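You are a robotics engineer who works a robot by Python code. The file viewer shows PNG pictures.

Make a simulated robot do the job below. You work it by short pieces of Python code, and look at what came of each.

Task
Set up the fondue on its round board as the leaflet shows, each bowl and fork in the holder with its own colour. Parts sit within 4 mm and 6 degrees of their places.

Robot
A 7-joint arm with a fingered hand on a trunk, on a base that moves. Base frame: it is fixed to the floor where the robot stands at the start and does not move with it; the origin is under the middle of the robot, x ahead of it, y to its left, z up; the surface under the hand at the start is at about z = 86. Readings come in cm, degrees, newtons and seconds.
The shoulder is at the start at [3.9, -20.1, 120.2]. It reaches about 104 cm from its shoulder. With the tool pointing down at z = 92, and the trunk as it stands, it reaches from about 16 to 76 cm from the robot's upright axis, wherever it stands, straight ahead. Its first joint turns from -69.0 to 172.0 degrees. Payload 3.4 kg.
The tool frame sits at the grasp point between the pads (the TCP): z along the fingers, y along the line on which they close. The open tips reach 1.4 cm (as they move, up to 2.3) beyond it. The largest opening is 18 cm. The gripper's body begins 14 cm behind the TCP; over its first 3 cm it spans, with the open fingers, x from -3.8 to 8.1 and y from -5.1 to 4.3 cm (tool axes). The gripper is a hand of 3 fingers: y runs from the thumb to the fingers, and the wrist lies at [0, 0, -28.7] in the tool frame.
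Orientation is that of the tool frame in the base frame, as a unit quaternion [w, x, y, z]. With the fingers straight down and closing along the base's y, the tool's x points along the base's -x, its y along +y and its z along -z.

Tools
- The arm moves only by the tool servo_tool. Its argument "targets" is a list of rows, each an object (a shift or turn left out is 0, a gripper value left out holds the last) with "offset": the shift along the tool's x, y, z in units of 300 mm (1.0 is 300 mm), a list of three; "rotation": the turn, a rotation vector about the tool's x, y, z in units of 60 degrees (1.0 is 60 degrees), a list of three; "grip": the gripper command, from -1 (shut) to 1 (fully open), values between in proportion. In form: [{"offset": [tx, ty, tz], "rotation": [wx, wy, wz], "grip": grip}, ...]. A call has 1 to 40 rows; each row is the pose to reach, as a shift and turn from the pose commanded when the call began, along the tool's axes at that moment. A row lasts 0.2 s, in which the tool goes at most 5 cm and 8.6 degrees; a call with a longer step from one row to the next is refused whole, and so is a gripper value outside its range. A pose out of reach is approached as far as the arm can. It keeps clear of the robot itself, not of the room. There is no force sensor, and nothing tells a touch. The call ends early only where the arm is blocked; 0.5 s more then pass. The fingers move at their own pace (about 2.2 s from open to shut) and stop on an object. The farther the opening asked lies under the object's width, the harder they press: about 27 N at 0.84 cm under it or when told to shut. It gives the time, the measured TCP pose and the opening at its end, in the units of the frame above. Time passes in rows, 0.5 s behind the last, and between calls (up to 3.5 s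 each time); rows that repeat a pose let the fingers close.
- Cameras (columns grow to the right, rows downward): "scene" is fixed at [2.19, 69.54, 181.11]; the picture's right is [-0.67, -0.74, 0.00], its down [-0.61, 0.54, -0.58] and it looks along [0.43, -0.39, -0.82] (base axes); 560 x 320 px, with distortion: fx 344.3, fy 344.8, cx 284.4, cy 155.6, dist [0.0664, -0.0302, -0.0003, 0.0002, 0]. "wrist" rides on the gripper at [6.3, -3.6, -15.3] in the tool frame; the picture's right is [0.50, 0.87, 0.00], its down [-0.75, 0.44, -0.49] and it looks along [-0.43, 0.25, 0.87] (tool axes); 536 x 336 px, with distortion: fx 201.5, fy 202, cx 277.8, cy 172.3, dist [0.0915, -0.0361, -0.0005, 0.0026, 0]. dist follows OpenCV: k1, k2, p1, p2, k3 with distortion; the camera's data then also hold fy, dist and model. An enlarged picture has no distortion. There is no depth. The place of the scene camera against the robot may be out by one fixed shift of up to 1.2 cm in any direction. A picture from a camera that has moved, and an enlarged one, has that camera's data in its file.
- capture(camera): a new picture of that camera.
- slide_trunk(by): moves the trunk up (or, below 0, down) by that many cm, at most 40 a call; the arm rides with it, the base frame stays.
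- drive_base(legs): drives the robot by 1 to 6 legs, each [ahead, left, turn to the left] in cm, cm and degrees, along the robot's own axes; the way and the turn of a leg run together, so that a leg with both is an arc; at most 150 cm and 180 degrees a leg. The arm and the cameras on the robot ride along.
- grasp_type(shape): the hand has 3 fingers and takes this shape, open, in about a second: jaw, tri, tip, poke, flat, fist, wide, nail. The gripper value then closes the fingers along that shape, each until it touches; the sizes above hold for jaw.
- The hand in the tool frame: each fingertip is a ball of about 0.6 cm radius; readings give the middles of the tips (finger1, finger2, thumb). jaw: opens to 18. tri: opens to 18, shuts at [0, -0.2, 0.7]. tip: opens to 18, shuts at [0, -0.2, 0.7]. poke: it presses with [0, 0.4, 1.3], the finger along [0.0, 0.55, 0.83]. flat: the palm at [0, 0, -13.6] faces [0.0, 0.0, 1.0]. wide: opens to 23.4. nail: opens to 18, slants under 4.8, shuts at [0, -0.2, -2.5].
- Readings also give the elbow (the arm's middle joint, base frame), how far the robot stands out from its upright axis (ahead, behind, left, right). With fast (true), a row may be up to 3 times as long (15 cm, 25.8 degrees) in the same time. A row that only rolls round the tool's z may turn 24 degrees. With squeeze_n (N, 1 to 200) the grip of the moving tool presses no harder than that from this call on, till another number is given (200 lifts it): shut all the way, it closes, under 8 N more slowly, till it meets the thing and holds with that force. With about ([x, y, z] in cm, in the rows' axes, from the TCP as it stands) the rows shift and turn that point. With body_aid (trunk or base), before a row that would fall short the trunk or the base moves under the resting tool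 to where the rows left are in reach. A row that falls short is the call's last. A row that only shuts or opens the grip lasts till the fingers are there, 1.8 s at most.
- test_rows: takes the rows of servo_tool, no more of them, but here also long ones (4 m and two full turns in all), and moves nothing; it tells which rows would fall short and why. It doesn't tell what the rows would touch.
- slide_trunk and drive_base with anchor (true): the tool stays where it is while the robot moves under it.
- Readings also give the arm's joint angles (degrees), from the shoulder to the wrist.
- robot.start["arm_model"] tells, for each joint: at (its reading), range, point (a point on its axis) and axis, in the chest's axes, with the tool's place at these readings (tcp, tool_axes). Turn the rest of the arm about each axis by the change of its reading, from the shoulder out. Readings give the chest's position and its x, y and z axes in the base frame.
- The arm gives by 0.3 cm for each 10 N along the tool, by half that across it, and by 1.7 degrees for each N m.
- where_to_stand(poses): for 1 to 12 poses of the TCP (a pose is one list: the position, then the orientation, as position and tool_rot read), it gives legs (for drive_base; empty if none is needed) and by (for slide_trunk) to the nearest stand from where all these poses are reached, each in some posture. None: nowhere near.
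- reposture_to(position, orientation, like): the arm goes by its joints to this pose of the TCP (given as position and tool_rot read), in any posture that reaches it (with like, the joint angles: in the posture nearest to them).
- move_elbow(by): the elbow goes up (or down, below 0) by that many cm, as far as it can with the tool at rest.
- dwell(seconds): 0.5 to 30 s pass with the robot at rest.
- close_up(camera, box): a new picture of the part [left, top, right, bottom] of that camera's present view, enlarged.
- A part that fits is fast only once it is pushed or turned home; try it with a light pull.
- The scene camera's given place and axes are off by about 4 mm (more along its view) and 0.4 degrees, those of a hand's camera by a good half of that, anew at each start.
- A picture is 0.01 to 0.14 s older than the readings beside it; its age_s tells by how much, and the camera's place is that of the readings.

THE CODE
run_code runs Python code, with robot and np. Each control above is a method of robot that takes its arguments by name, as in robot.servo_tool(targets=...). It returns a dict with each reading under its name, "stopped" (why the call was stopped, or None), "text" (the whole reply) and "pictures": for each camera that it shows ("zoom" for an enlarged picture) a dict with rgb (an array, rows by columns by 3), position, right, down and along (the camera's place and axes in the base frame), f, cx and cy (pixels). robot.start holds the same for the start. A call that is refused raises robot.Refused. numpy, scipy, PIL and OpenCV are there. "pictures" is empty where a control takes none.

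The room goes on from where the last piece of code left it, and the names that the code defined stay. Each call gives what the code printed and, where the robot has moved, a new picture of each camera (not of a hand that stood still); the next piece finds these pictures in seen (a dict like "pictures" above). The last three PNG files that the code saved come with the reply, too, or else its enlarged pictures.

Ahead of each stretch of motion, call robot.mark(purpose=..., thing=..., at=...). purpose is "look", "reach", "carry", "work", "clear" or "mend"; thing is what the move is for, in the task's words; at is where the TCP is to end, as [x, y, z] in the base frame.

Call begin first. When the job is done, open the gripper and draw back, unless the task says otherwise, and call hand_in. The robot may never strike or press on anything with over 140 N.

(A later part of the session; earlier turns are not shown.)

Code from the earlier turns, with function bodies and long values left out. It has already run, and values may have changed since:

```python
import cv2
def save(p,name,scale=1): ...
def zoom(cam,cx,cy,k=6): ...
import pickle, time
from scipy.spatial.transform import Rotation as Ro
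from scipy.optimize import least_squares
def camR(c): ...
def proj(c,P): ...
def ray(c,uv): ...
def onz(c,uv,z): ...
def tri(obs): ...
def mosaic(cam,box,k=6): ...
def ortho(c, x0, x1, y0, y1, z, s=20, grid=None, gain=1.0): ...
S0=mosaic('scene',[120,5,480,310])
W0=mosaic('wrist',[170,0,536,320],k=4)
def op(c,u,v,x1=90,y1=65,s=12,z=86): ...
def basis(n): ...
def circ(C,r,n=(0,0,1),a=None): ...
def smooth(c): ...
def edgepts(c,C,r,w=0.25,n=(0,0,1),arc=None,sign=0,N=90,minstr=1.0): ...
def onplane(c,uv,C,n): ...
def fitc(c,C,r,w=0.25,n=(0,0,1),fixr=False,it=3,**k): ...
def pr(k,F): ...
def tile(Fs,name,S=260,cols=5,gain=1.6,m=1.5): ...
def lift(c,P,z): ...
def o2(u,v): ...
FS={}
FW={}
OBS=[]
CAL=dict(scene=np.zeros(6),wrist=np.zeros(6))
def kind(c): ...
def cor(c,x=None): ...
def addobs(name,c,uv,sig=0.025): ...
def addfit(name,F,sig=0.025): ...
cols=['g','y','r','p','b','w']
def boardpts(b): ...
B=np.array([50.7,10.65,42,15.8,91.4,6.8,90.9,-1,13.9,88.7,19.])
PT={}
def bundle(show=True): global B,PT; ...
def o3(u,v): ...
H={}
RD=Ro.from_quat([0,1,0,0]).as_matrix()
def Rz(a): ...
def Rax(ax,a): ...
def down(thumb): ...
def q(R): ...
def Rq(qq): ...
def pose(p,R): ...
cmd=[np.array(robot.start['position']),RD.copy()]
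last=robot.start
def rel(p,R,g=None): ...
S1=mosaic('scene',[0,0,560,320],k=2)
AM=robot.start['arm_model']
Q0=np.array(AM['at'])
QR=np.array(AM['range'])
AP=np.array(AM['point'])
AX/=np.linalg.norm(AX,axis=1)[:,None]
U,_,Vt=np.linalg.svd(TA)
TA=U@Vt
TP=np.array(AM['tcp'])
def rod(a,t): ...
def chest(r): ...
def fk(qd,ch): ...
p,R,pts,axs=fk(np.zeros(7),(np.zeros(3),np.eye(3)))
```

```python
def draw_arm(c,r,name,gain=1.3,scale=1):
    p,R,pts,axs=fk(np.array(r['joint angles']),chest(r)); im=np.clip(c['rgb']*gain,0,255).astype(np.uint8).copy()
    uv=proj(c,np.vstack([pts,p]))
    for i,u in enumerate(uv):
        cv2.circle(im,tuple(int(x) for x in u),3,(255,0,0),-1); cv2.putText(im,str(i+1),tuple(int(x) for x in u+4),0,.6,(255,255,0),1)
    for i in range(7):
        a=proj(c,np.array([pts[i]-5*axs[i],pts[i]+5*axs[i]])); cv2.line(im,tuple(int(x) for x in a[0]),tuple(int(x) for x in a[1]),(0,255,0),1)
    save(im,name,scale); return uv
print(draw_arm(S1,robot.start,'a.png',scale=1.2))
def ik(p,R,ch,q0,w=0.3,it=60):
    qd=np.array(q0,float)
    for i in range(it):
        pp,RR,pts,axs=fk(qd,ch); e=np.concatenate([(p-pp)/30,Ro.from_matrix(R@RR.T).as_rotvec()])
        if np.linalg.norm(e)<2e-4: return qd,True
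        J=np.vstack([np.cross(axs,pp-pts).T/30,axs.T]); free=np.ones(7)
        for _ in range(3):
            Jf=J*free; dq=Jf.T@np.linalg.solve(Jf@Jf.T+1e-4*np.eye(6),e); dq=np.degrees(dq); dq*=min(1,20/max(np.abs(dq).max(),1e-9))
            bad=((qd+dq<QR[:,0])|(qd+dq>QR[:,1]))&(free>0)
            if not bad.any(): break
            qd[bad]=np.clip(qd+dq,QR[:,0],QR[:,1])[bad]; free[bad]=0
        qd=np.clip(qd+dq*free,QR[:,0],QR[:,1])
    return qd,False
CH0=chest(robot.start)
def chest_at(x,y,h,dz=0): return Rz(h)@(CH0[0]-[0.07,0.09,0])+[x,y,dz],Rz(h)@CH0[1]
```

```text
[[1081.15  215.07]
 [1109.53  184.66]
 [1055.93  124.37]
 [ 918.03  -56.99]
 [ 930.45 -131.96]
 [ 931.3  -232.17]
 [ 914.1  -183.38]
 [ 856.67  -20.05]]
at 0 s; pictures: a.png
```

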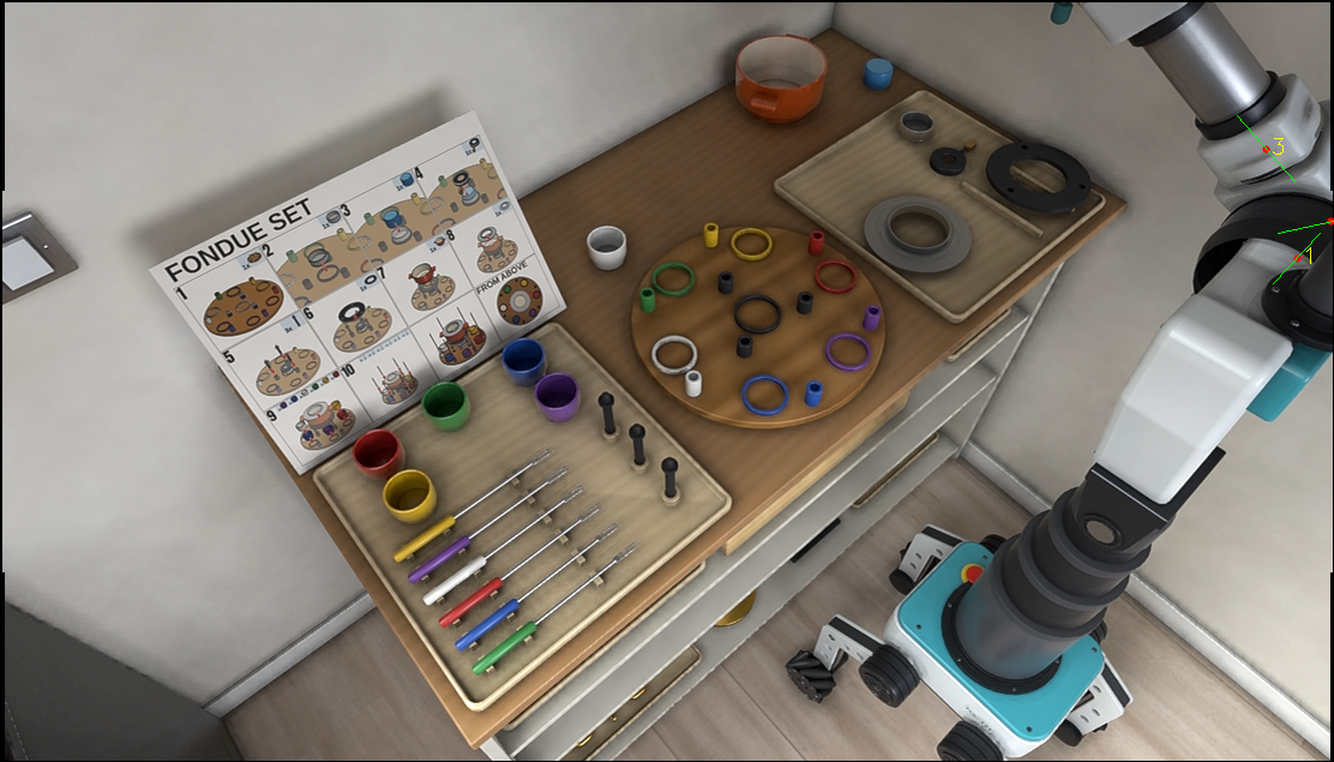

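```python
def follow(q0,path,chs,null=0.0):
    qd=np.array(q0,float); out=[]
    for (p,R),ch in zip(path,chs if isinstance(chs,list) else [chs]*len(path)):
        qd,ok=ik(np.asarray(p,float),R,ch,qd); out.append((qd.copy(),ok,fk(qd,ch)[2]))
    return out
def seg(a,b,step=4):
    n=int(max(np.linalg.norm(np.array(b[0])-a[0])/step,np.degrees(Ro.from_matrix(a[1].T@b[1]).magnitude())/8,1)); rv=Ro.from_matrix(a[1].T@b[1]).as_rotvec()
    return [(np.array(a[0])+(np.array(b[0])-a[0])*t,a[1]@Ro.from_rotvec(rv*t).as_matrix()) for t in np.linspace(0,1,n+1)[1:]]
def tour(q0,start,keys,ch):
    cur=start; qd=q0
    for nm,p,R in keys:
        o=follow(qd,seg(cur,(p,R)),ch); qd=o[-1][0]; cur=(np.array(p,float),R); pts=o[-1][2]
        fa=pts[4]+(pts[4]-pts[3])*0; wr=pts[4]+fk(qd,ch)[3][4]*((pts[5]-pts[4])@fk(qd,ch)[3][4])
        print('  %-7s'%nm,'ok' if all(x[1] for x in o) else 'FAIL',np.round(qd).astype(int),'elbow',np.round(pts[3]).astype(int),'forearm end',np.round(wr,0))
    return qd
keys=[('cupH',[62.4,-38.3,98],down(-60)),('cup',[62.4,-38.3,89],down(-60)),('board',[51,11.4,91],down(-60)),('fuel',[76.6,-45,89],down(90)),('board',[51,11.4,92],down(60)),
 ('lid',[53.4,-35.6,88.5],down(90)),('board',[51,11.4,93],down(0)),('leg',[50,38,97],down(0)),('leg',[37,38,97],down(0)),('ring',[41,-42.5,89],down(90)),('board',[51,11.4,100],down(90)),('pot',[85,-27,94],down(90)),('board',[51,11.4,110],down(90)),('guard',[46,-18.4,89],down(90)),('board',[51,11.4,114],down(90))]
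for (x,y,h) in [(0,0,35),(-1,-3,50),(0,-3,65),(6,-10,90)]:
    print(x,y,h)
    n=20; chs=[chest_at(x*t,y*t,h*t) for t in np.linspace(0,1,n)]
    o=follow(Q0,[(fk(Q0,CH0)[0],RD)]*n,chs); print('  after turn',all(a[1] for a in o),np.round(o[-1][0]),o[-1][2][3], 'shoulder',o[-1][2][1])
    tour(o[-1][0],(cmd[0],RD),keys,chs[-1])
```

```text
0 0 35
  after turn True [141.   5.  74. 108.  42.  83.   8.] [ 38.74  -5.17 149.  ] shoulder [ 14.78 -14.46 120.18]
  cupH    ok [134  17 101 108  55  59 -15] elbow [ 45 -10 143] forearm end [ 56. -40. 127.]
  cup     ok [130  23 111 109  62  49 -20] elbow [ 48 -13 140] forearm end [ 56. -40. 118.]
  board   FAIL [139 -23 147 121  60  51  32] elbow [ 29  12 144] forearm end [ 54.   2. 120.]
  fuel    FAIL [ 137   52  129   58   15   58 -129] elbow [ 47 -31 134] forearm end [ 72. -50. 118.]
  board   FAIL [141 -23 147 121  59  52 -87] elbow [ 29  12 145] forearm end [ 54.   2. 121.]
  lid     FAIL [ 151   25  113  126   51   27 -170] elbow [ 41 -19 148] forearm end [ 47. -37. 117.]
  board   FAIL [142 -23 147 121  57  52 -26] elbow [ 28  11 145] forearm end [ 54.   2. 122.]
  leg     FAIL [112 -23 147  33  38  91  38] elbow [ 36  17 129] forearm end [ 63.  40. 126.]
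  leg     FAIL [101 -23 147   2  17 115  61] elbow [ 37  17 122] forearm end [ 54.  48. 128.]
  ring    FAIL [  32   82  147    2   91  115 -144] elbow [ 36 -46 115] forearm end [ 60. -72. 111.]
  board   FAIL [ 99   4 147   2  30 115 -61] elbow [ 49   4 121] forearm end [ 78.  23. 126.]
  pot     FAIL [  98   50  147    2   29   94 -106] elbow [ 52 -26 119] forearm end [ 86. -34. 123.]
  board   FAIL [108   4 147   2  30 115 -61] elbow [ 48   4 127] forearm end [ 77.  22. 138.]
  guard   FAIL [  79   46  147    2   39  115 -104] elbow [ 51 -24 111] forearm end [ 86. -30. 107.]
  board   FAIL [112   4 147   2  30 115 -61] elbow [ 48   3 130] forearm end [ 76.  21. 142.]
-1 -3 50
  after turn True [148.  14.  62. 110.  38.  80.   8.] [ 39.22  -5.14 150.74] shoulder [ 17.02 -13.14 120.18]
  cupH    ok [147  29  89 110  48  54 -14] elbow [ 46 -12 146] forearm end [ 56. -40. 127.]
  cup     ok [146  37  98 111  54  42 -18] elbow [ 48 -16 143] forearm end [ 56. -40. 118.]
  board   ok [143 -19 145 132  65  39  33] elbow [ 26  14 146] forearm end [ 48.   6. 120.]
  fuel    ok [ 167   62  103   61    6   56 -127] elbow [ 47 -32 135] forearm end [ 73. -50. 118.]
  board   ok [144 -19 145 132  63  40 -86] elbow [ 25  13 147] forearm end [ 48.   5. 121.]
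  lid     ok [ 169   34   92  127   37   22 -163] elbow [ 41 -23 149] forearm end [ 47. -38. 117.]
  board   ok [143 -22 142 132  64  44 -27] elbow [ 24  15 146] forearm end [ 48.   5. 122.]
  leg     FAIL [131 -23 147  81  45  67  21] elbow [ 26  19 140] forearm end [ 56.  33. 126.]
  leg     FAIL [126 -23 147  70  45  82  28] elbow [ 27  20 137] forearm end [ 56.  38. 125.]
  ring    FAIL [ 164   37   88  121 -134  -30    6] elbow [ 43 -22 147] forearm end [ 48. -42. 118.]
  board   FAIL [ 147  -23  147  111 -133  -56   91] elbow [ 22  14 147] forearm end [ 52.  17. 129.]
  pot     ok [ 126   42  133   48 -157  -69   74] elbow [ 54 -13 133] forearm end [ 87. -21. 123.]
  board   FAIL [ 157  -23  147  106 -143  -67   99] elbow [ 19  10 151] forearm end [ 51.  17. 139.]
  guard   FAIL [ 157   17  133  138 -143  -15   55] elbow [ 39  -8 151] forearm end [ 50. -13. 118.]
  board   FAIL [ 160  -23  147  104 -146  -71  102] elbow [ 18   8 152] forearm end [ 51.  17. 143.]
0 -3 65
  after turn True [159.  24.  44. 108.  35.  78.   5.] [ 41.21  -4.64 152.28] shoulder [ 20.03  -8.13 120.18]
  cupH    ok [167  38  67 109  41  50 -15] elbow [ 47 -13 148] forearm end [ 56. -40. 127.]
  cup     ok [169  46  71 110  48  39 -20] elbow [ 49 -16 144] forearm end [ 56. -39. 118.]
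  board   ok [155   6 138 140  46  20  41] elbow [ 34   8 152] forearm end [ 49.   5. 120.]
  fuel    ok [ 170   65   67   69   41   59 -151] elbow [ 54 -22 134] forearm end [ 71. -48. 118.]
  board   ok [151  -1 136 141  58  28 -89] elbow [ 31  12 151] forearm end [ 48.   6. 121.]
  lid     FAIL [ 170   40   71  124   46   32 -172] elbow [ 47 -15 147] forearm end [ 50. -35. 118.]
  board   FAIL [157   4 136 139  41  24 -15] elbow [ 33   7 153] forearm end [ 49.   5. 122.]
  leg     ok [139 -16 145 103  45  53  16] elbow [ 24  21 145] forearm end [ 52.  32. 126.]
  leg     FAIL [142 -23 147 108  50  61  17] elbow [ 19  21 145] forearm end [ 47.  32. 126.]
  ring    FAIL [ 91  65  96 114 -88 -88 -24] elbow [ 58 -11 119] forearm end [ 47. -45. 118.]
  board   ok [  82  -23   63  119  -90 -115   62] elbow [ 24  30 114] forearm end [ 54.  17. 129.]
  pot     ok [ 85  54  80  48 -75 -99  55] elbow [ 58  -4 118] forearm end [ 89. -22. 123.]
  board   ok [  96  -22   63  113 -104 -115   61] elbow [ 25  30 123] forearm end [ 54.  17. 139.]
  guard   ok [ 85  19  93 135 -84 -96   1] elbow [ 49  17 114] forearm end [ 53. -18. 118.]
  board   ok [ 103  -23   65  109 -109 -113   62] elbow [ 24  30 128] forearm end [ 54.  17. 143.]
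6 -10 90
  after turn True [170.  41.   4. 114.  41.  84. -13.] [ 51.85  -2.49 148.91] shoulder [ 26.32  -6.19 120.18]
  cupH    ok [170  57  29 119  65  65 -41] elbow [ 59  -4 140] forearm end [ 56. -37. 127.]
  cup     ok [170  66  36 120  78  61 -47] elbow [ 62  -5 134] forearm end [ 56. -36. 118.]
  board   FAIL [170  21 116 144  12  13  73] elbow [ 43   3 154] forearm end [ 53.   6. 120.]
  fuel    FAIL [ 170  111   -7   84  114  108 -172] elbow [ 62 -13 108] forearm end [ 70. -46. 118.]
  board   FAIL [170  18 116 144  14  15 -49] elbow [ 41   4 154] forearm end [ 53.   6. 121.]
  lid     FAIL [ 170   50   45  128   53   41 -172] elbow [ 57  -3 143] forearm end [ 56. -30. 120.]
  board   FAIL [170  16 115 144  16  17   9] elbow [ 40   4 155] forearm end [ 53.   6. 122.]
  leg     ok [148   5 139 111  29  43  30] elbow [ 31  18 150] forearm end [ 53.  32. 126.]
  leg     ok [150 -13 146 122  44  43  30] elbow [ 19  17 150] forearm end [ 40.  32. 126.]
  ring    FAIL [ 93  99  95 116 -88 -86 -34] elbow [ 64 -15 120] forearm end [ 46. -46. 118.]
  board   FAIL [  82   -5   66  129  -95 -115   57] elbow [ 26  32 114] forearm end [ 55.  17. 129.]
  pot     ok [ 84  73  90  65 -84 -97  42] elbow [ 64   2 119] forearm end [ 90. -23. 123.]
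  board   ok [  95   -3   59  123 -109 -115   56] elbow [ 27  32 123] forearm end [ 55.  17. 139.]
  guard   FAIL [ 93  52  96 143 -86 -87 -15] elbow [ 59  15 120] forearm end [ 52. -20. 118.]
  board   FAIL [ 101   -4   57  119 -114 -115   57] elbow [ 27  32 127] forearm end [ 55.  17. 143.]
at 0 s; pictures: none, as the robot has not moved
```

```python
SH=AP[1]
def swivel(qd,ch):
    p,R,pts,axs=fk(qd,ch); S,E,W=pts[1],pts[3],pts[5]; u=(W-S)/np.linalg.norm(W-S)
    dn=np.array([0,0,-1.]);dn-=u*(dn@u);dn/=np.linalg.norm(dn); rt=np.cross(dn,u)
    return np.degrees(np.arctan2((E-S)@rt,(E-S)@dn))   # 0 down, 90 right, 180 up
def fend(qd,ch):
    p,R,pts,axs=fk(qd,ch); return pts[4]+axs[4]*((pts[5]-pts[4])@axs[4])
def marg(qd): return np.minimum(qd-QR[:,0],QR[:,1]-qd)[:6].min()
def ikfree(p,R,ch,q0,it=40):
    qd=np.array(q0,float)
    for i in range(it):
        pp,RR,pts,axs=fk(qd,ch); e=np.concatenate([(p-pp)/30,Ro.from_matrix(R@RR.T).as_rotvec()])
        J=np.vstack([np.cross(axs,pp-pts).T/30,axs.T])
        if np.linalg.norm(e)<3e-4: return qd,True,J
        dq=np.degrees(J.T@np.linalg.solve(J@J.T+1e-4*np.eye(6),e)); qd+=dq*min(1,25/np.abs(dq).max())
    return qd,False,J
wrap=lambda a:(np.asarray(a)+180)%360-180
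def manifold(p,R,ch,seeds,step=9):
    p=np.asarray(p,float); sols=[]
    for s in seeds:
        qd,ok,J=ikfree(p,R,ch,s)
        if not ok: continue
        if qd[3]<0: continue
        q_start=qd.copy(); n0=None
        for k in range(140):
            n=np.linalg.svd(J)[2][-1]
            if n0 is not None and n@n0<0: n=-n
            n0=n; qd,ok,J=ikfree(p,R,ch,qd+step*n,10)
            if not ok: break
            sols.append(wrap(qd))
            if k>8 and np.abs(wrap(qd-q_start)).max()<step*.7: break
    return sols
def ranges(p,R,ch,seeds,m=5):
    out={1:[],-1:[]}
    for s in manifold(p,R,ch,seeds):
        if marg(s)<m: continue
        E=fk(s,ch)[2][3]
        if E[1]<-42 or (E[2]<104 and E[0]>22): continue
        out[int(np.sign(s[5]))].append((swivel(s,ch)%360,s))
    return out
def rs(l):
    a=np.sort([(x[0]+90)%360-90 for x in l])
    if not len(a): return '-'
    br=np.where(np.diff(a)>18)[0]; st=np.r_[0,br+1]; en=np.r_[br,len(a)-1]
    return ','.join('%d..%d'%(a[i],a[j]) for i,j in zip(st,en))
K2=dict(cup=[62.4,-38.3,89],fuel=[76.6,-45,89],lid=[53.4,-35.6,88.5],ring=[41,-42.5,89],pot=[84,-26.5,94],guard=[46,-18.4,89],brd90=[51,11.4,90],brd113=[51,11.4,113],leg=[44,38,97])
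seeds=[[60,40,-40,80,40,-90,0]]
t0=time.time()
for st in [(4,0,0,0),(4,0,0,15),(0,-3,30,0),(0,-3,30,12),(-1,-3,55,0),(-1,-3,55,12),(-1,10,55,8),(6,-3,90,0),(6,-3,90,15)]:
    ch=chest_at(*st); print(st,' | '.join('%s %s'%(k,rs(ranges(p,RD,ch,seeds)[-1])) for k,p in K2.items()))
print(time.time()-t0)
```

```text
(4, 0, 0, 0) cup 228..238 | fuel -88..147,239..268 | lid - | ring - | pot - | guard - | brd90 64..167 | brd113 88..159 | leg -
(4, 0, 0, 15) cup -55..-34,38..38,229..248 | fuel -88..-43,-21..-21,3..3,21..21,47..171,192..192,218..232,256..269 | lid 230..230 | ring - | pot - | guard - | brd90 51..149 | brd113 76..167 | leg -
(0, -3, 30, 0) cup 150..170 | fuel -87..-43,213..267 | lid 155..160 | ring - | pot -87..-43,44..128,229..268 | guard - | brd90 66..136 | brd113 87..145 | leg 68..169
(0, -3, 30, 12) cup 156..179 | fuel -86..52,228..268 | lid 160..184 | ring 191..200 | pot -86..140,232..268 | guard - | brd90 53..130 | brd113 78..144 | leg 48..157
(-1, -3, 55, 0) cup 143..175,201..239 | fuel 50..62,117..172,215..237 | lid -87..-69,200..266 | ring -86..-70,213..268 | pot 60..172,214..231 | guard 195..230 | brd90 68..101 | brd113 - | leg 71..143
(-1, -3, 55, 12) cup 147..179,201..225 | fuel 32..174,214..214 | lid - | ring -87..-57,212..266 | pot 90..176 | guard 174..266 | brd90 73..109 | brd113 74..98 | leg 58..135
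(-1, 10, 55, 8) cup 52..175,206..236 | fuel - | lid 132..178,201..237 | ring -86..-55,55..55,228..268 | pot 53..173 | guard -87..-63,197..266 | brd90 213..246 | brd113 - | leg 69..121
(6, -3, 90, 0) cup 267..268 | fuel -78..-74 | lid 265..268 | ring -80..-74 | pot -89..-62,246..268 | guard - | brd90 205..213 | brd113 -84..-84,208..268 | leg 72..92
(6, -3, 90, 15) cup 42..69,254..262 | fuel -88..-81,-15..56,262..268 | lid 48..60,254..260 | ring -89..-76,265..268 | pot -64..-34,34..65,240..261 | guard 234..264 | brd90 -88..-59,170..265 | brd113 -88..-76,215..265 | leg 67..103,227..227
5.829237222671509
at 0 s; pictures: none, as the robot has not moved
```

```python
seeds=[[60,40,-40,80,40,-90,0],[130,20,100,100,55,60,0]]
def ranges(p,R,ch,seeds,m=4):
    out={1:[],-1:[]}
    for s0 in manifold(p,R,ch,seeds):
        for s in (s0, wrap(np.array([s0[0]+180,180-s0[1],s0[2]+180,*s0[3:]]))):
            if marg(s)<m: continue
            E=fk(s,ch)[2][3]
            if E[1]<-42 or (E[2]<104 and E[0]>22): continue
            out[int(np.sign(s[5]))].append((swivel(s,ch)%360,s))
    return out
for st in [(4,0,0,23),(4,12,0,23),(4,12,0,8),(0,0,25,23),(0,8,25,0),(-1,0,45,23),(-1,0,45,0),(-1,0,45,12),(0,5,65,23),(0,5,65,10),(6,0,90,23)]:
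    ch=chest_at(*st); Rs={k:ranges(p,RD,ch,seeds) for k,p in K2.items()}
    print(st)
    for b in(-1,1): print('    ',b,' | '.join('%s %s'%(k,rs(v[b])) for k,v in Rs.items()))
```

```text
(4, 0, 0, 23)
     -1 cup -85..40,229..269 | fuel - | lid -38..-16,17..42,230..235 | ring -36..-31,29..41,225..231 | pot - | guard 31..43 | brd90 -7..138 | brd113 64..172 | leg -
     1 cup -61..-16,30..47,220..253 | fuel - | lid -35..-18,27..38,230..230 | ring -34..-28,29..40,235..256 | pot - | guard 29..45,127..128 | brd90 27..131 | brd113 63..147 | leg -
(4, 12, 0, 23)
     -1 cup -87..141,233..267 | fuel - | lid -88..84,126..126,228..265 | ring -88..-20,19..73,156..186,225..266 | pot - | guard 28..87,110..118 | brd90 23..131 | brd113 64..160 | leg 28..120
     1 cup -86..-15,33..128,222..266 | fuel - | lid -88..-18,28..88,123..127,224..264 | ring -88..-18,27..75,156..187,223..265 | pot - | guard 29..124 | brd90 27..132 | brd113 68..137 | leg 26..113
(4, 12, 0, 8)
     -1 cup -89..-42,43..157,224..264 | fuel - | lid -89..-52,53..65,132..161,224..265 | ring -86..-58,60..60,148..174,210..267 | pot - | guard 59..69,118..146 | brd90 59..146 | brd113 78..167 | leg 57..135
     1 cup -84..-44,41..156,203..268 | fuel - | lid -87..-50,54..64,128..161,205..266 | ring -85..-59,59..59,147..268 | pot - | guard 62..71,118..146 | brd90 58..133 | brd113 80..140 | leg 61..129
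(0, 0, 25, 23)
     -1 cup -89..51,153..172,226..265 | fuel -89..-54,-27..-27,-8..204,224..224,243..268 | lid -85..-73,29..49,159..189,226..268 | ring -87..-29,31..51,191..266 | pot -80..-64,-25..-25,10..10,52..52,79..79,103..103,129..129,171..171,197..197,217..217,250..266 | guard 33..52,141..164 | brd90 23..125 | brd113 67..138 | leg 9..148
     1 cup -88..-20,28..52,220..264 | fuel -83..7,25..25,48..93,210..210,230..264 | lid -89..-19,26..49,155..190,228..269 | ring -89..-32,29..52,195..204,227..268 | pot -86..-86,-55..-55,-8..-8,11..11,36..36,71..88,106..106,141..141,204..204,244..244 | guard 31..54 | brd90 26..129 | brd113 68..131 | leg 29..130
(0, 8, 25, 0)
     -1 cup -88..-59,58..58,124..174,205..265 | fuel -89..140,259..269 | lid -84..-66,132..174,202..269 | ring -87..-68,138..174,196..266 | pot -88..146,262..268 | guard 209..249 | brd90 69..129 | brd113 83..140 | leg 71..169
     1 cup -85..-64,62..62,123..266 | fuel -81..5,64..96,171..268 | lid -86..-66,129..266 | ring -86..-66,136..266 | pot -87..6,68..97,182..263 | guard 122..179 | brd90 67..126 | brd113 81..123 | leg 72..145
(-1, 0, 45, 23)
     -1 cup -84..60,142..182,202..268 | fuel -89..178,264..268 | lid -84..-23,21..62,151..169,190..269 | ring -88..-32,28..68,192..265 | pot -89..151,245..266 | guard -84..-29,29..61,130..193,217..269 | brd90 33..121 | brd113 68..142 | leg 37..140
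     1 cup -84..-20,28..65,140..268 | fuel -85..1,54..141,226..264 | lid -86..-24,25..63,151..169,190..267 | ring -88..-28,27..71,194..267 | pot -86..-8,46..129,206..264 | guard -87..-56,30..66,130..186,247..266 | brd90 31..124 | brd113 66..138 | leg 34..129
(-1, 0, 45, 0)
     -1 cup -87..-63,136..174,201..265 | fuel -89..-38,42..173,215..265 | lid -89..-65,143..176,198..264 | ring -88..-70,204..265 | pot -85..-48,46..171,214..269 | guard -88..-70,192..265 | brd90 68..142 | brd113 81..134 | leg 67..155
     1 cup -88..-66,139..264 | fuel -89..-41,41..261 | lid -88..-68,142..264 | ring -84..-65,202..269 | pot -89..-48,51..262 | guard 128..151 | brd90 66..138 | brd113 82..134 | leg 70..134
(-1, 0, 45, 12)
     -1 cup -87..-45,44..50,144..179,200..266 | fuel -89..177,223..265 | lid -88..-51,54..54,149..265 | ring -89..-58,55..62,166..265 | pot -89..177,224..265 | guard -88..-59,164..266 | brd90 58..142 | brd113 74..138 | leg 58..147
     1 cup -86..-44,45..51,142..266 | fuel -84..-11,36..266 | lid -84..-56,50..50,148..269 | ring -87..-53,53..59,164..266 | pot -87..-9,35..263 | guard 132..187 | brd90 57..142 | brd113 75..136 | leg 54..132
(0, 5, 65, 23)
     -1 cup - | fuel - | lid -88..-14,14..81,139..265 | ring -43..-19,20..77,239..239 | pot -87..182,259..267 | guard -88..-33,31..75,162..264 | brd90 36..183,225..268 | brd113 -78..-72,202..260 | leg 48..138
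     1 cup -64..-20,29..85,108..135,193..247 | fuel - | lid -54..-21,26..80,134..139,188..252 | ring 26..78,236..241 | pot -88..-10,40..120,159..262 | guard -72..-33,31..78,131..236 | brd90 38..184,241..266 | brd113 71..152 | leg 47..121
(0, 5, 65, 10)
     -1 cup -86..-47,44..66,131..178,202..268 | fuel -65..180,238..253 | lid -85..-52,55..62,159..269 | ring -88..-57,52..65,180..267 | pot -89..-15,17..173,213..265 | guard -86..-60,166..169,190..269 | brd90 167..169,209..209 | brd113 -87..-76,202..233 | leg 66..137
     1 cup -87..-44,46..70,124..267 | fuel -14..-5,47..113,227..243 | lid -88..-52,53..71,153..266 | ring -87..-83,54..65,225..269 | pot -86..-19,37..266 | guard 58..73,147..169,190..190 | brd90 59..169 | brd113 74..132 | leg 62..135
(6, 0, 90, 23)
     -1 cup -87..-87,-11..79,234..269 | fuel -83..-83,-64..73,258..266 | lid 13..80,236..267 | ring - | pot -44..76,124..166,233..253 | guard -30..-30,239..239 | brd90 -84..-33,35..60,129..269 | brd113 211..227 | leg 51..159
     1 cup -87..-87,29..81,231..268 | fuel -89..16,179..263 | lid -89..-89,27..81,236..267 | ring -88..-55,234..268 | pot 34..75,113..129,233..246 | guard 238..242 | brd90 -63..-34,33..184 | brd113 69..125 | leg 49..161,230..236
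at 0 s; pictures: none, as the robot has not moved
```

```python
def chest_up(x,y,h,z): return Rz(h)@np.array([0.0,-0.55,0])+[x,y,z],Rz(h)
def best(p,R,ch,lo=0,hi=110,br=-1,wall=-41):
    o=[]
    for s in manifold(p,R,ch,[[40,30,30,70,-30,-90,0],[70,40,60,60,-60,-90,0]][:1],step=5):
        if np.sign(s[5])!=br: continue
        sw=swivel(s,ch); E=fk(s,ch)[2][3]
        if lo<=sw<=hi and E[1]>wall: o.append((min(marg(s),30),sw,s,E))
    return max(o,key=lambda t:t[0]) if o else None
K2['pot']=[84,-26.5,94]
for st in [(-2,0,30,143),(-3,-3,45,143),(-3,-3,45,139),(-3,3,45,143),(-2.5,0,52,143),(-1.5,0,60,143),(-1.5,-6,60,143),(-1.5,-6,60,139),(0,-6,68,143)]:
    ch=chest_up(*st); print(st,' | '.join('%s %s'%(k,(lambda b:'-' if b is None else 'm%d s%d y%d'%(b[0],b[1],b[3][1]))(best(p,RD,ch,lo=-30))) for k,p in K2.items()))
save(ortho(S1,10,50,-60,70,0,s=11,grid=5,gain=1.5),'a.png')
```

```text
(-2, 0, 30, 143) cup m20 s48 y-40 | fuel - | lid m15 s46 y-40 | ring m12 s45 y-39 | pot - | guard m14 s51 y-40 | brd90 m30 s74 y-23 | brd113 m27 s109 y-23 | leg m27 s84 y1
(-3, -3, 45, 143) cup m19 s49 y-40 | fuel m30 s39 y-33 | lid m15 s48 y-40 | ring m15 s51 y-40 | pot m29 s94 y-25 | guard m14 s50 y-40 | brd90 m30 s74 y-24 | brd113 m21 s107 y-24 | leg m30 s78 y1
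(-3, -3, 45, 139) cup m13 s45 y-40 | fuel m30 s51 y-36 | lid m8 s44 y-40 | ring m7 s47 y-40 | pot m30 s107 y-28 | guard m7 s47 y-40 | brd90 m30 s79 y-24 | brd113 m21 s106 y-24 | leg m30 s84 y1
(-3, 3, 45, 143) cup m29 s69 y-40 | fuel - | lid m24 s63 y-40 | ring m19 s58 y-37 | pot - | guard m16 s57 y-37 | brd90 m29 s74 y-24 | brd113 m15 s79 y-24 | leg m30 s79 y1
(-2.5, 0, 52, 143) cup m25 s60 y-39 | fuel m29 s98 y-31 | lid m22 s59 y-40 | ring m17 s58 y-37 | pot m30 s45 y-23 | guard m13 s50 y-35 | brd90 m27 s73 y-24 | brd113 m13 s76 y-24 | leg m30 s81 y1
(-1.5, 0, 60, 143) cup m23 s57 y-37 | fuel m30 s18 y-27 | lid m20 s57 y-37 | ring m18 s57 y-34 | pot m30 s61 y-26 | guard m12 s46 y-31 | brd90 m22 s67 y-24 | brd113 m7 s72 y-24 | leg m30 s82 y2
(-1.5, -6, 60, 143) cup m18 s50 y-40 | fuel m30 s49 y-37 | lid m15 s50 y-40 | ring m17 s58 y-39 | pot m30 s68 y-32 | guard m10 s43 y-36 | brd90 m27 s72 y-25 | brd113 m13 s76 y-24 | leg m30 s78 y1
(-1.5, -6, 60, 139) cup m11 s46 y-40 | fuel m28 s60 y-39 | lid m10 s49 y-40 | ring m13 s57 y-40 | pot m30 s73 y-33 | guard m5 s47 y-39 | brd90 m23 s72 y-25 | brd113 m13 s98 y-25 | leg m30 s85 y2
(0, -6, 68, 143) cup m20 s55 y-40 | fuel m28 s49 y-36 | lid m19 s56 y-39 | ring m12 s64 y-38 | pot m29 s66 y-32 | guard m8 s41 y-32 | brd90 m22 s65 y-25 | brd113 m6 s71 y-24 | leg m30 s80 y2
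at 0 s; pictures: a.png
```

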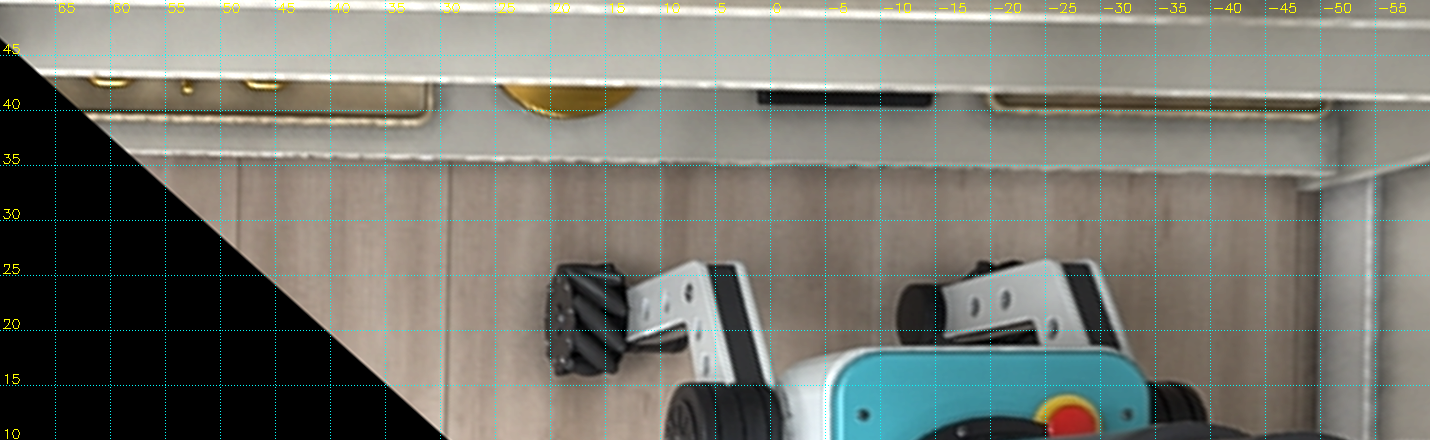

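```python
def sync(r):
    global last
    last=r; cmd[0]=np.array(r['position'],float); cmd[1]=Rq(r['tool_rot'])
def st(r=None):
    r=r or last
    print('t',r['time_s'],'stop',r['stopped'],'p',np.array(r['position']),'open',r['opening'],'q',np.round(r['joint angles']).astype(int),'elbow',np.round(r['elbow']),'base',r['robot x, y, heading'])
def leg_to(x,y,h):
    x0,y0,h0=last['robot x, y, heading']; d=Rz(-h0)[:2,:2]@np.array([x-x0,y-y0]); th=np.radians(h-h0)
    M=np.eye(2) if abs(th)<1e-4 else np.array([[np.sin(th),-(1-np.cos(th))],[1-np.cos(th),np.sin(th)]])/th
    a=np.linalg.solve(M,d); return [float(a[0]),float(a[1]),float(h-h0)]
robot.mark(purpose='reach',thing='burner cup',at=[62.4,-38.3,89])
r=robot.drive_base(legs=[leg_to(-3,0,52)]); sync(r); print(r['text'])
if not r['stopped']:
    r=robot.slide_trunk(by=23,anchor=True); sync(r); print(r['text'])
```

```text
time_s: 4.0
position: [60.38, 18.33, 118.22]
tool_rot: [-0.001, -0.446, 0.895, -0.001]
opening: 17.98
shape: jaw
fingertips: [[8.27, 4.84, 0.74], [-8.35, 4.78, 0.7], [-0.02, -9.58, 0.74]]
joint angles: [140.9, -19.7, 109.1, 94.9, 46.4, 87.2, 23.6]
elbow: [22.83, 17.84, 146.96]
trunk travel left (down, up): [-30.8, 23.4]
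robot x, y, heading: [-2.96, 0.1, 52.9]
stands out: [62.1, 27.0, 27.0, 49.8]
chest position: [-1.36, 1.5, 120.1]
chest axes: [[0.6023, 0.7954, -0.0681], [-0.7971, 0.6039, 0.003], [0.0435, 0.0524, 0.9977]]
time_s: 7.7
position: [60.42, 18.28, 118.16]
tool_rot: [-0.001, -0.445, 0.896, -0.001]
opening: 17.98
shape: jaw
fingertips: [[8.27, 4.84, 0.74], [-8.35, 4.78, 0.7], [-0.02, -9.58, 0.74]]
joint angles: [123.3, -18.1, 123.0, 107.5, 63.0, 62.8, 16.6]
elbow: [26.19, 20.57, 162.11]
trunk travel left (down, up): [-53.8, 0.4]
robot x, y, heading: [-2.97, 0.1, 52.8]
stands out: [62.1, 27.0, 27.0, 49.8]
chest position: [-2.45, -0.04, 142.99]
chest axes: [[0.6043, 0.7968, -0.0026], [-0.7968, 0.6043, 0.0031], [0.004, 0.0001, 1.0]]
at 8 s; pictures: scene, wrist
```

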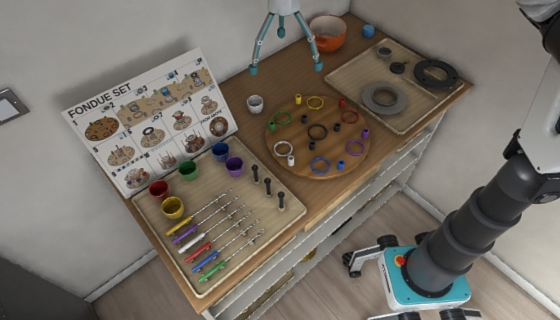

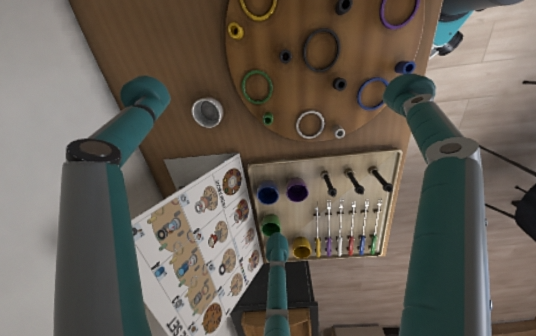

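```python
W1=cor(mosaic('wrist',[180,0,430,270],k=6)); R1=last
h=cor(zoom('scene',287,45,3.5)); 
im=h['rgb'].copy()
tips=cmd[0]+np.array(last['fingertips'])@cmd[1].T
im=cv2.resize(im,None,fx=2.5,fy=2.5,interpolation=cv2.INTER_CUBIC)
for u in (proj(h,np.vstack([tips,cmd[0],cmd[0]+[0,0,14]]))+.5)*2.5-.5: cv2.circle(im,(int(u[0]),int(u[1])),3,(255,0,0),-1)
save(im,'a.png')
save(ortho(W1,31,82,-6,72,88.5,s=18,grid=5,gain=1.4),'b.png')
```

```text
at 8 s; pictures: a.png, b.png
```

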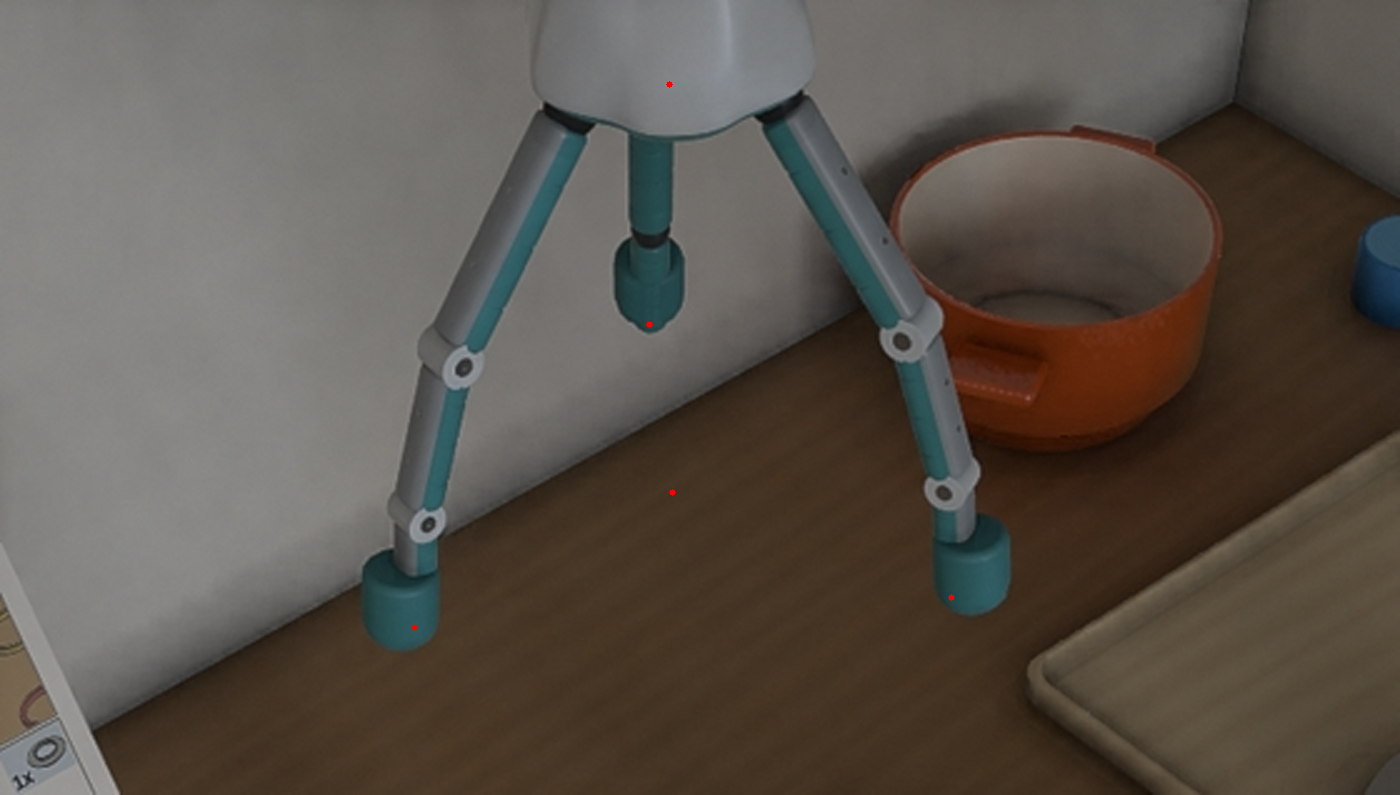

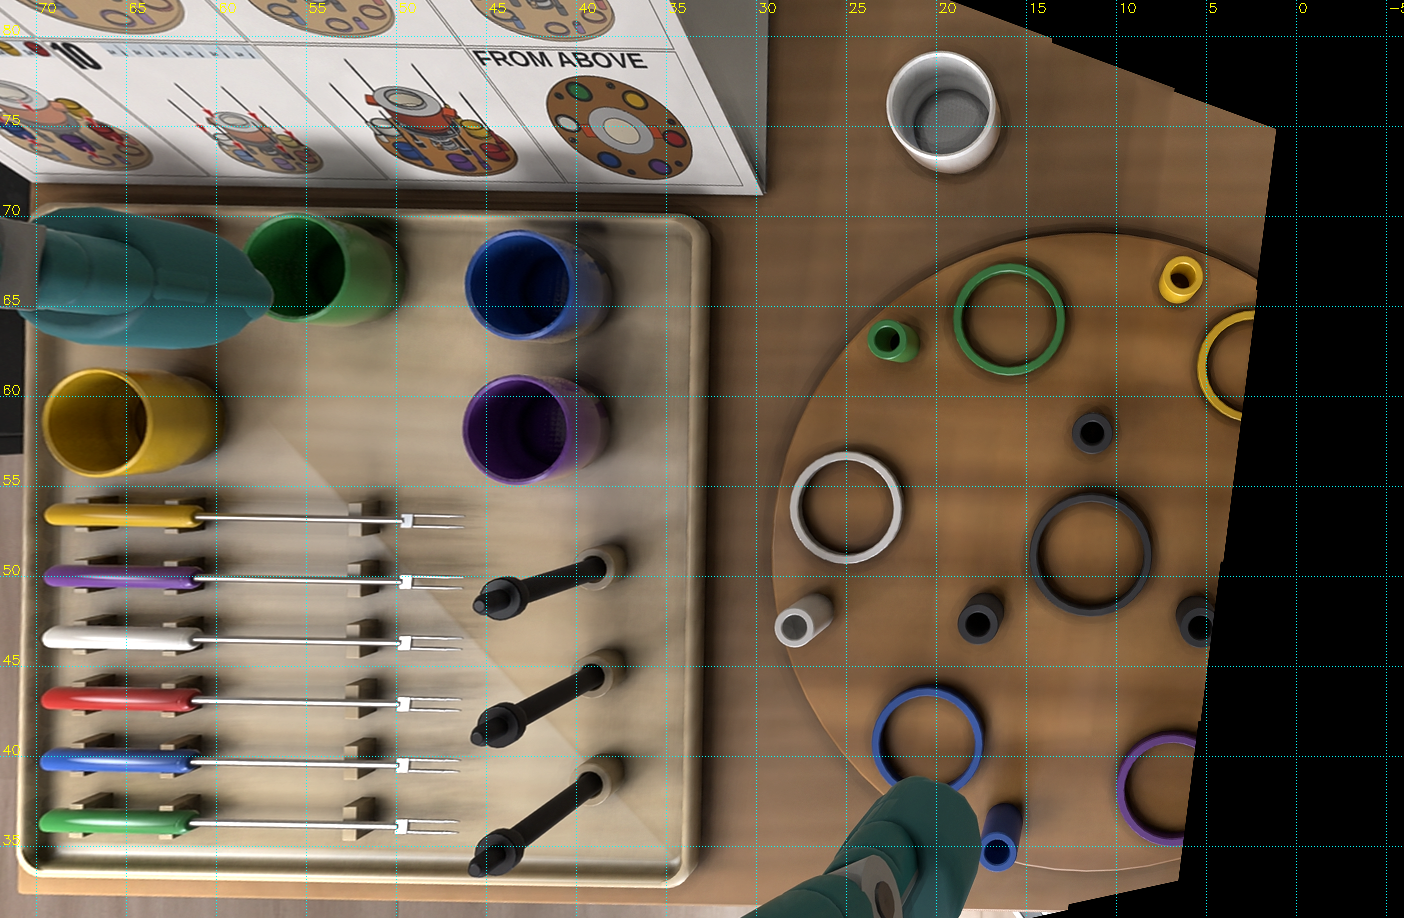

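```python
def mark_pts(c,P,sc=2.5,gain=1.5,col=(255,0,0)):
    im=cv2.resize(np.clip(c['rgb']*float(gain),0,255).astype(np.uint8),None,fx=sc,fy=sc,interpolation=cv2.INTER_CUBIC)
    for u in (proj(c,np.array(P))+.5)*sc-.5:
        if np.abs(u).max()<1e4: cv2.circle(im,(int(u[0]),int(u[1])),1,col,-1)
    return im
F1={}
for k in ['gS','yS','bS','wS','L0','L1','L2','pS']:
    F=fitc(W1,PT[k],0.62,0.3,sign=1); pr(k,F)
    if F['n']>70: F1[k]=F; addfit(k,F,0.015)
bundle(); [cor(c) for c in (S0,S1,W0,W1)]
ims=[]
for i in range(3):
    t=tips[i]; ring=np.vstack([circ(t,0.6)[::4],t[None]])
    u=proj(robot.start['pictures']['scene'],t); a=cor(zoom('scene',u[0],u[1]-2,6)); ua=proj(a,t); im=mark_pts(a,ring,4); 
    x,y=(ua*4).astype(int); im=cv2.copyMakeBorder(im,300,300,300,300,0); A=im[y+300-260:y+300+140,x+100:x+500]
    u=proj(seen['wrist'],t); a=cor(zoom('wrist',u[0],u[1],3)); ua=proj(a,t); im=mark_pts(a,ring,1.5); x,y=(ua*1.5).astype(int); im=cv2.copyMakeBorder(im,300,300,300,300,0); Bm=im[y+300-150:y+300+250,x+100:x+500]
    ims.append(np.vstack([A,Bm]))
save(np.hstack(ims),'a.png')
```

```text
gS [62.92 22.01 91.19] r 0.64 rms 0.016 n 90
yS [66.23  6.55 91.19] r 0.64 rms 0.005 n 90
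bS [36.15 16.26 91.19] r 0.64 rms 0.015 n 84
wS [47.86 26.87 91.19] r 0.67 rms 0.016 n 90
L0 [58.05 11.28 90.59] r 0.57 rms 0.017 n 90
L1 [47.85 17.36 90.59] r 0.64 rms 0.016 n 90
L2 [47.68  5.58 90.59] r 0.64 rms 0.023 n 83
pS [39.28  0.79 91.19] r 0.62 rms 9.000 n 0
scene [-0.34  0.38  0.39  0.07  0.27 -0.07] wrist [ 0.03  0.06  0.02 -0.    0.05 -0.14] 
B [51.13 11.48 42.01 15.83 91.12  6.83 90.53 -1.   13.9  88.7  19.  ] 
sdB [ 0.13  0.12  0.11  0.04  0.23  0.02  0.23  0.13 30.   30.   30.  ] rms 0.013 worst [('L0', 'wrist', np.float64(0.05)), ('L1', 'wrist', np.float64(0.02)), ('L2', 'wrist', np.float64(0.02)), ('pS', 'wrist', np.float64(0.02))]
collar [ 46.22 -18.35  89.57]
cup [ 62.46 -38.21  89.1 ]
fuel [ 76.67 -44.92  89.65]
h1 [ 46.51 -46.45  88.86]
h2 [ 41.78 -35.65  89.25]
lidh [ 53.46 -35.52  88.24]
at 8 s; pictures: a.png
```

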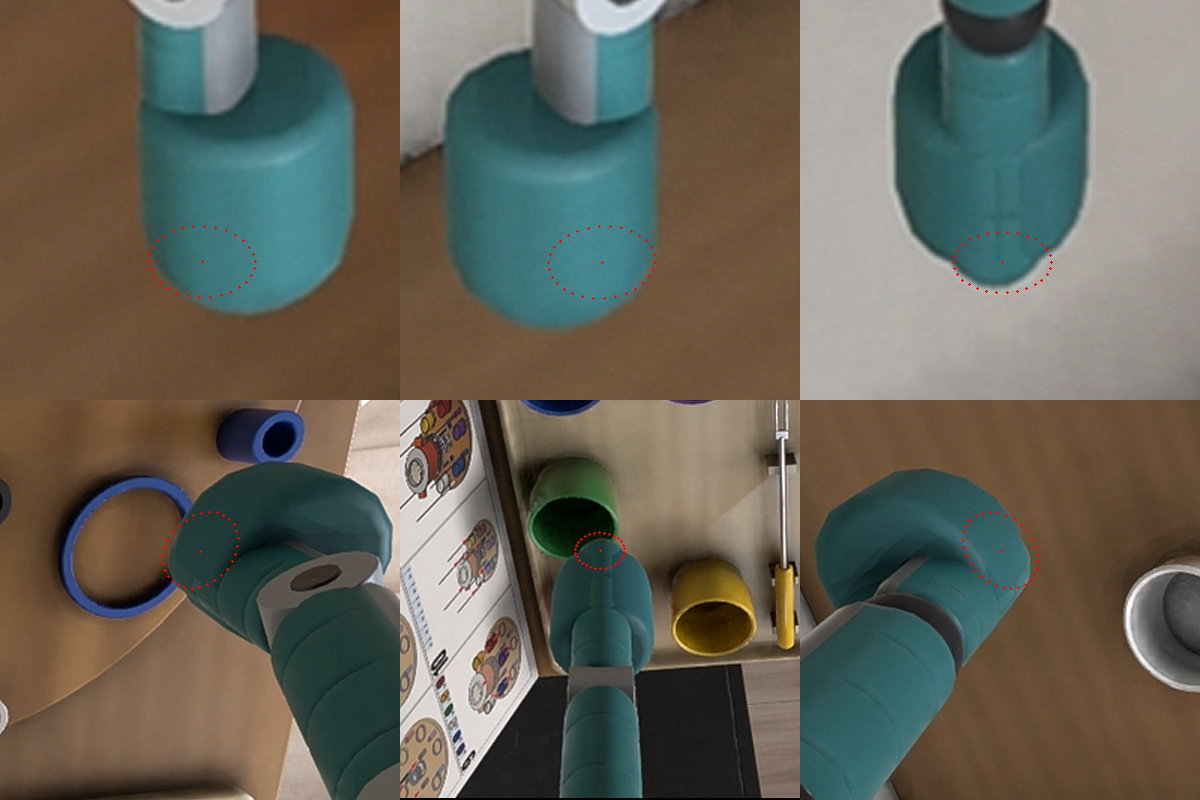

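```python
CH=chest(last)
def post(p,R,sw,ch=None,br=-1):
    ch=ch or chest(last); c=[s for s in manifold(p,R,ch,[[40,30,30,70,-30,-90,0]],step=3) if np.sign(s[5])==br]
    return min(c,key=lambda s:abs(swivel(s,ch)-sw))
for nm,p,th,sw in [('cup',[62.4,-38.3,89],60,50),('cup',[62.4,-38.3,89],180,50),('brd',[51,11.4,90],60,60),('brd',[51,11.4,90],180,60),('fuel',[76.6,-45,89],90,50),('fuel',[76.6,-45,89],210,50),('mid',[61,-22,110],60,65),('mid',[61,-22,110],180,65)]:
    s=post(p,down(th),sw); print(nm,th,np.round(s),'elbow',fk(s,CH)[2][3],'fend',fend(s,CH))
qn=np.array(last['joint angles'])
def jline(qa,qb,ch):
    pa,pb=fk(qa,ch)[0],fk(qb,ch)[0]
    for t in np.linspace(0,1,9):
        s=qa+(qb-qa)*t; p,R,pts,_=fk(s,ch); u=(pb-pa)/np.linalg.norm(pb-pa); d=p-pa
        print('   ',np.round(p),'dev %.0f'%np.linalg.norm(d-u*np.clip(d@u,0,np.linalg.norm(pb-pa))),'toolz',R[:,2],'elbow',np.round(pts[3]),'wrist',np.round(pts[5]))
for th in (60,180):
    s=post([61,-22,110],down(th),65); print(th); jline(qn,s,CH)
```

```text
cup 60 [-31.  36.  54.  89.  46. -95. 131.] elbow [ 25.74 -36.59 116.8 ] fend [ 61.07 -31.79 117.72]
cup 180 [-32.  37.  53.  89.  47. -94.  12.] elbow [ 25.73 -36.97 117.17] fend [ 61.01 -31.82 117.72]
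brd 60 [   6.   50.  -24.  116.   48.  -95. -152.] elbow [ 40.43 -23.75 117.84] fend [ 44.36  11.68 118.72]
brd 180 [  5.  50. -23. 116.  48. -95.  87.] elbow [ 40.2  -23.67 117.56] fend [ 44.37  11.73 118.72]
Traceback (most recent call last):
  File "code21", line 7, in <module>
    s=post(p,down(th),sw); print(nm,th,np.round(s),'elbow',fk(s,CH)[2][3],'fend',fend(s,CH))
  File "code21", line 5, in post
    return min(c,key=lambda s:abs(swivel(s,ch)-sw))
ValueError: min() iterable argument is empty
at 8 s; pictures: none, as the robot has not moved
```

```python
qn=np.array(last['joint angles'])
for p,th,sw in [([61,-22,110],180,65),([58,-15,112],240,70),([60,-25,108],240,60)]:
    s=post(p,down(th),sw); print(p,th,np.round(s)); jline(qn,s,CH)
```

```text
[61, -22, 110] 180 [ -50.   54.   63.  120.   74. -107.   50.]
Traceback (most recent call last):
  File "code22", line 4, in <module>
    s=post(p,down(th),sw); print(p,th,np.round(s)); jline(qn,s,CH)
                                                    ^^^^^
NameError: name 'jline' is not defined
at 8 s; pictures: none, as the robot has not moved
```

```python
def jline(qa,qb,ch):
    pa,pb=fk(qa,ch)[0],fk(qb,ch)[0]
    for t in np.linspace(0,1,9):
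        s=qa+(qb-qa)*t; p,R,pts,_=fk(s,ch); u=(pb-pa)/np.linalg.norm(pb-pa); d=p-pa
        print('   ',np.round(p),'dev %.0f'%np.linalg.norm(d-u*np.clip(d@u,0,np.linalg.norm(pb-pa))),'toolz',R[:,2],'elbow',np.round(pts[3]),'wrist',np.round(pts[5]))
for p,th,sw in [([61,-22,110],180,65),([62,-30,104],180,55),([62,-5,112],240,75)]:
    s=post(p,down(th),sw); print(p,th,np.round(s)); jline(qn,s,CH)
```

```text
[61, -22, 110] 180 [ -50.   54.   63.  120.   74. -107.   50.]
    [ 60.  18. 119.] dev 0 toolz [ 0. -0. -1.] elbow [ 26.  21. 162.] wrist [ 60.  18. 147.]
    [ 67.  -6. 107.] dev 9 toolz [ 0.12 -0.46 -0.88] elbow [ 35.  21. 149.] wrist [ 63.   7. 132.]
    [ 69. -33. 109.] dev 13 toolz [ 0.21 -0.86 -0.47] elbow [ 39.  18. 135.] wrist [ 63.  -8. 122.]
    [ 70. -49. 124.] dev 32 toolz [ 0.36 -0.92  0.14] elbow [ 41.   9. 123.] wrist [ 60. -23. 120.]
    [ 74. -49. 142.] dev 44 toolz [ 0.59 -0.54  0.6 ] elbow [ 39.  -3. 114.] wrist [ 57. -33. 125.]
    [ 79. -35. 150.] dev 46 toolz [0.81 0.1  0.58] elbow [ 36. -16. 111.] wrist [ 56. -38. 133.]
    [ 80. -20. 141.] dev 36 toolz [0.82 0.58 0.03] elbow [ 33. -28. 114.] wrist [ 57. -36. 140.]
    [ 74. -14. 123.] dev 18 toolz [ 0.5   0.54 -0.67] elbow [ 31. -37. 121.] wrist [ 60. -30. 143.]
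    [ 61. -22. 110.] dev 0 toolz [-0. -0. -1.] elbow [ 32. -42. 129.] wrist [ 61. -22. 139.]
[62, -30, 104] 180 [ -40.   44.   60.  111.   61. -110.   32.]
    [ 60.  18. 119.] dev 0 toolz [ 0. -0. -1.] elbow [ 26.  21. 162.] wrist [ 60.  18. 147.]
    [ 68.  -4. 108.] dev 8 toolz [ 0.16 -0.45 -0.88] elbow [ 34.  22. 150.] wrist [ 64.   9. 133.]
    [ 72. -28. 110.] dev 12 toolz [ 0.3  -0.83 -0.48] elbow [ 38.  19. 137.] wrist [ 64.  -4. 124.]
    [ 76. -42. 122.] dev 26 toolz [ 0.48 -0.87  0.07] elbow [ 40.  12. 125.] wrist [ 62. -17. 120.]
    [ 80. -43. 135.] dev 38 toolz [ 0.72 -0.52  0.46] elbow [ 39.   2. 116.] wrist [ 60. -28. 121.]
    [ 85. -33. 138.] dev 41 toolz [0.9  0.05 0.42] elbow [ 36. -10. 111.] wrist [ 59. -34. 126.]
    [ 84. -22. 129.] dev 32 toolz [ 0.88  0.48 -0.08] elbow [ 32. -22. 111.] wrist [ 59. -36. 131.]
    [ 76. -21. 114.] dev 16 toolz [ 0.54  0.46 -0.71] elbow [ 29. -33. 115.] wrist [ 61. -34. 134.]
    [ 62. -30. 104.] dev 0 toolz [-0. -0. -1.] elbow [ 28. -40. 122.] wrist [ 62. -30. 133.]
[62, -5, 112] 240 [ -34.   74.   40.  121.   81. -101.   13.]
    [ 60.  18. 119.] dev 0 toolz [ 0. -0. -1.] elbow [ 26.  21. 162.] wrist [ 60.  18. 147.]
    [ 69.  -8. 110.] dev 8 toolz [ 0.14 -0.44 -0.89] elbow [ 36.  20. 151.] wrist [ 65.   4. 135.]
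    [ 71. -37. 116.] dev 33 toolz [ 0.2  -0.87 -0.45] elbow [ 42.  16. 138.] wrist [ 65. -12. 129.]
    [ 70. -52. 137.] dev 54 toolz [ 0.25 -0.94  0.23] elbow [ 45.   7. 127.] wrist [ 63. -25. 131.]
    [ 72. -47. 161.] dev 65 toolz [ 0.4  -0.49  0.78] elbow [ 45.  -5. 120.] wrist [ 60. -33. 138.]
    [ 76. -25. 170.] dev 63 toolz [0.57 0.26 0.78] elbow [ 43. -17. 118.] wrist [ 60. -32. 147.]
    [ 78.  -2. 157.] dev 46 toolz [0.59 0.79 0.17] elbow [ 42. -27. 121.] wrist [ 61. -25. 152.]
    [ 73.   6. 132.] dev 21 toolz [ 0.36  0.68 -0.63] elbow [ 41. -33. 127.] wrist [ 63. -14. 150.]
    [ 62.  -5. 112.] dev 0 toolz [-0. -0. -1.] elbow [ 42. -36. 134.] wrist [ 62.  -5. 141.]
at 8 s; pictures: none, as the robot has not moved
```

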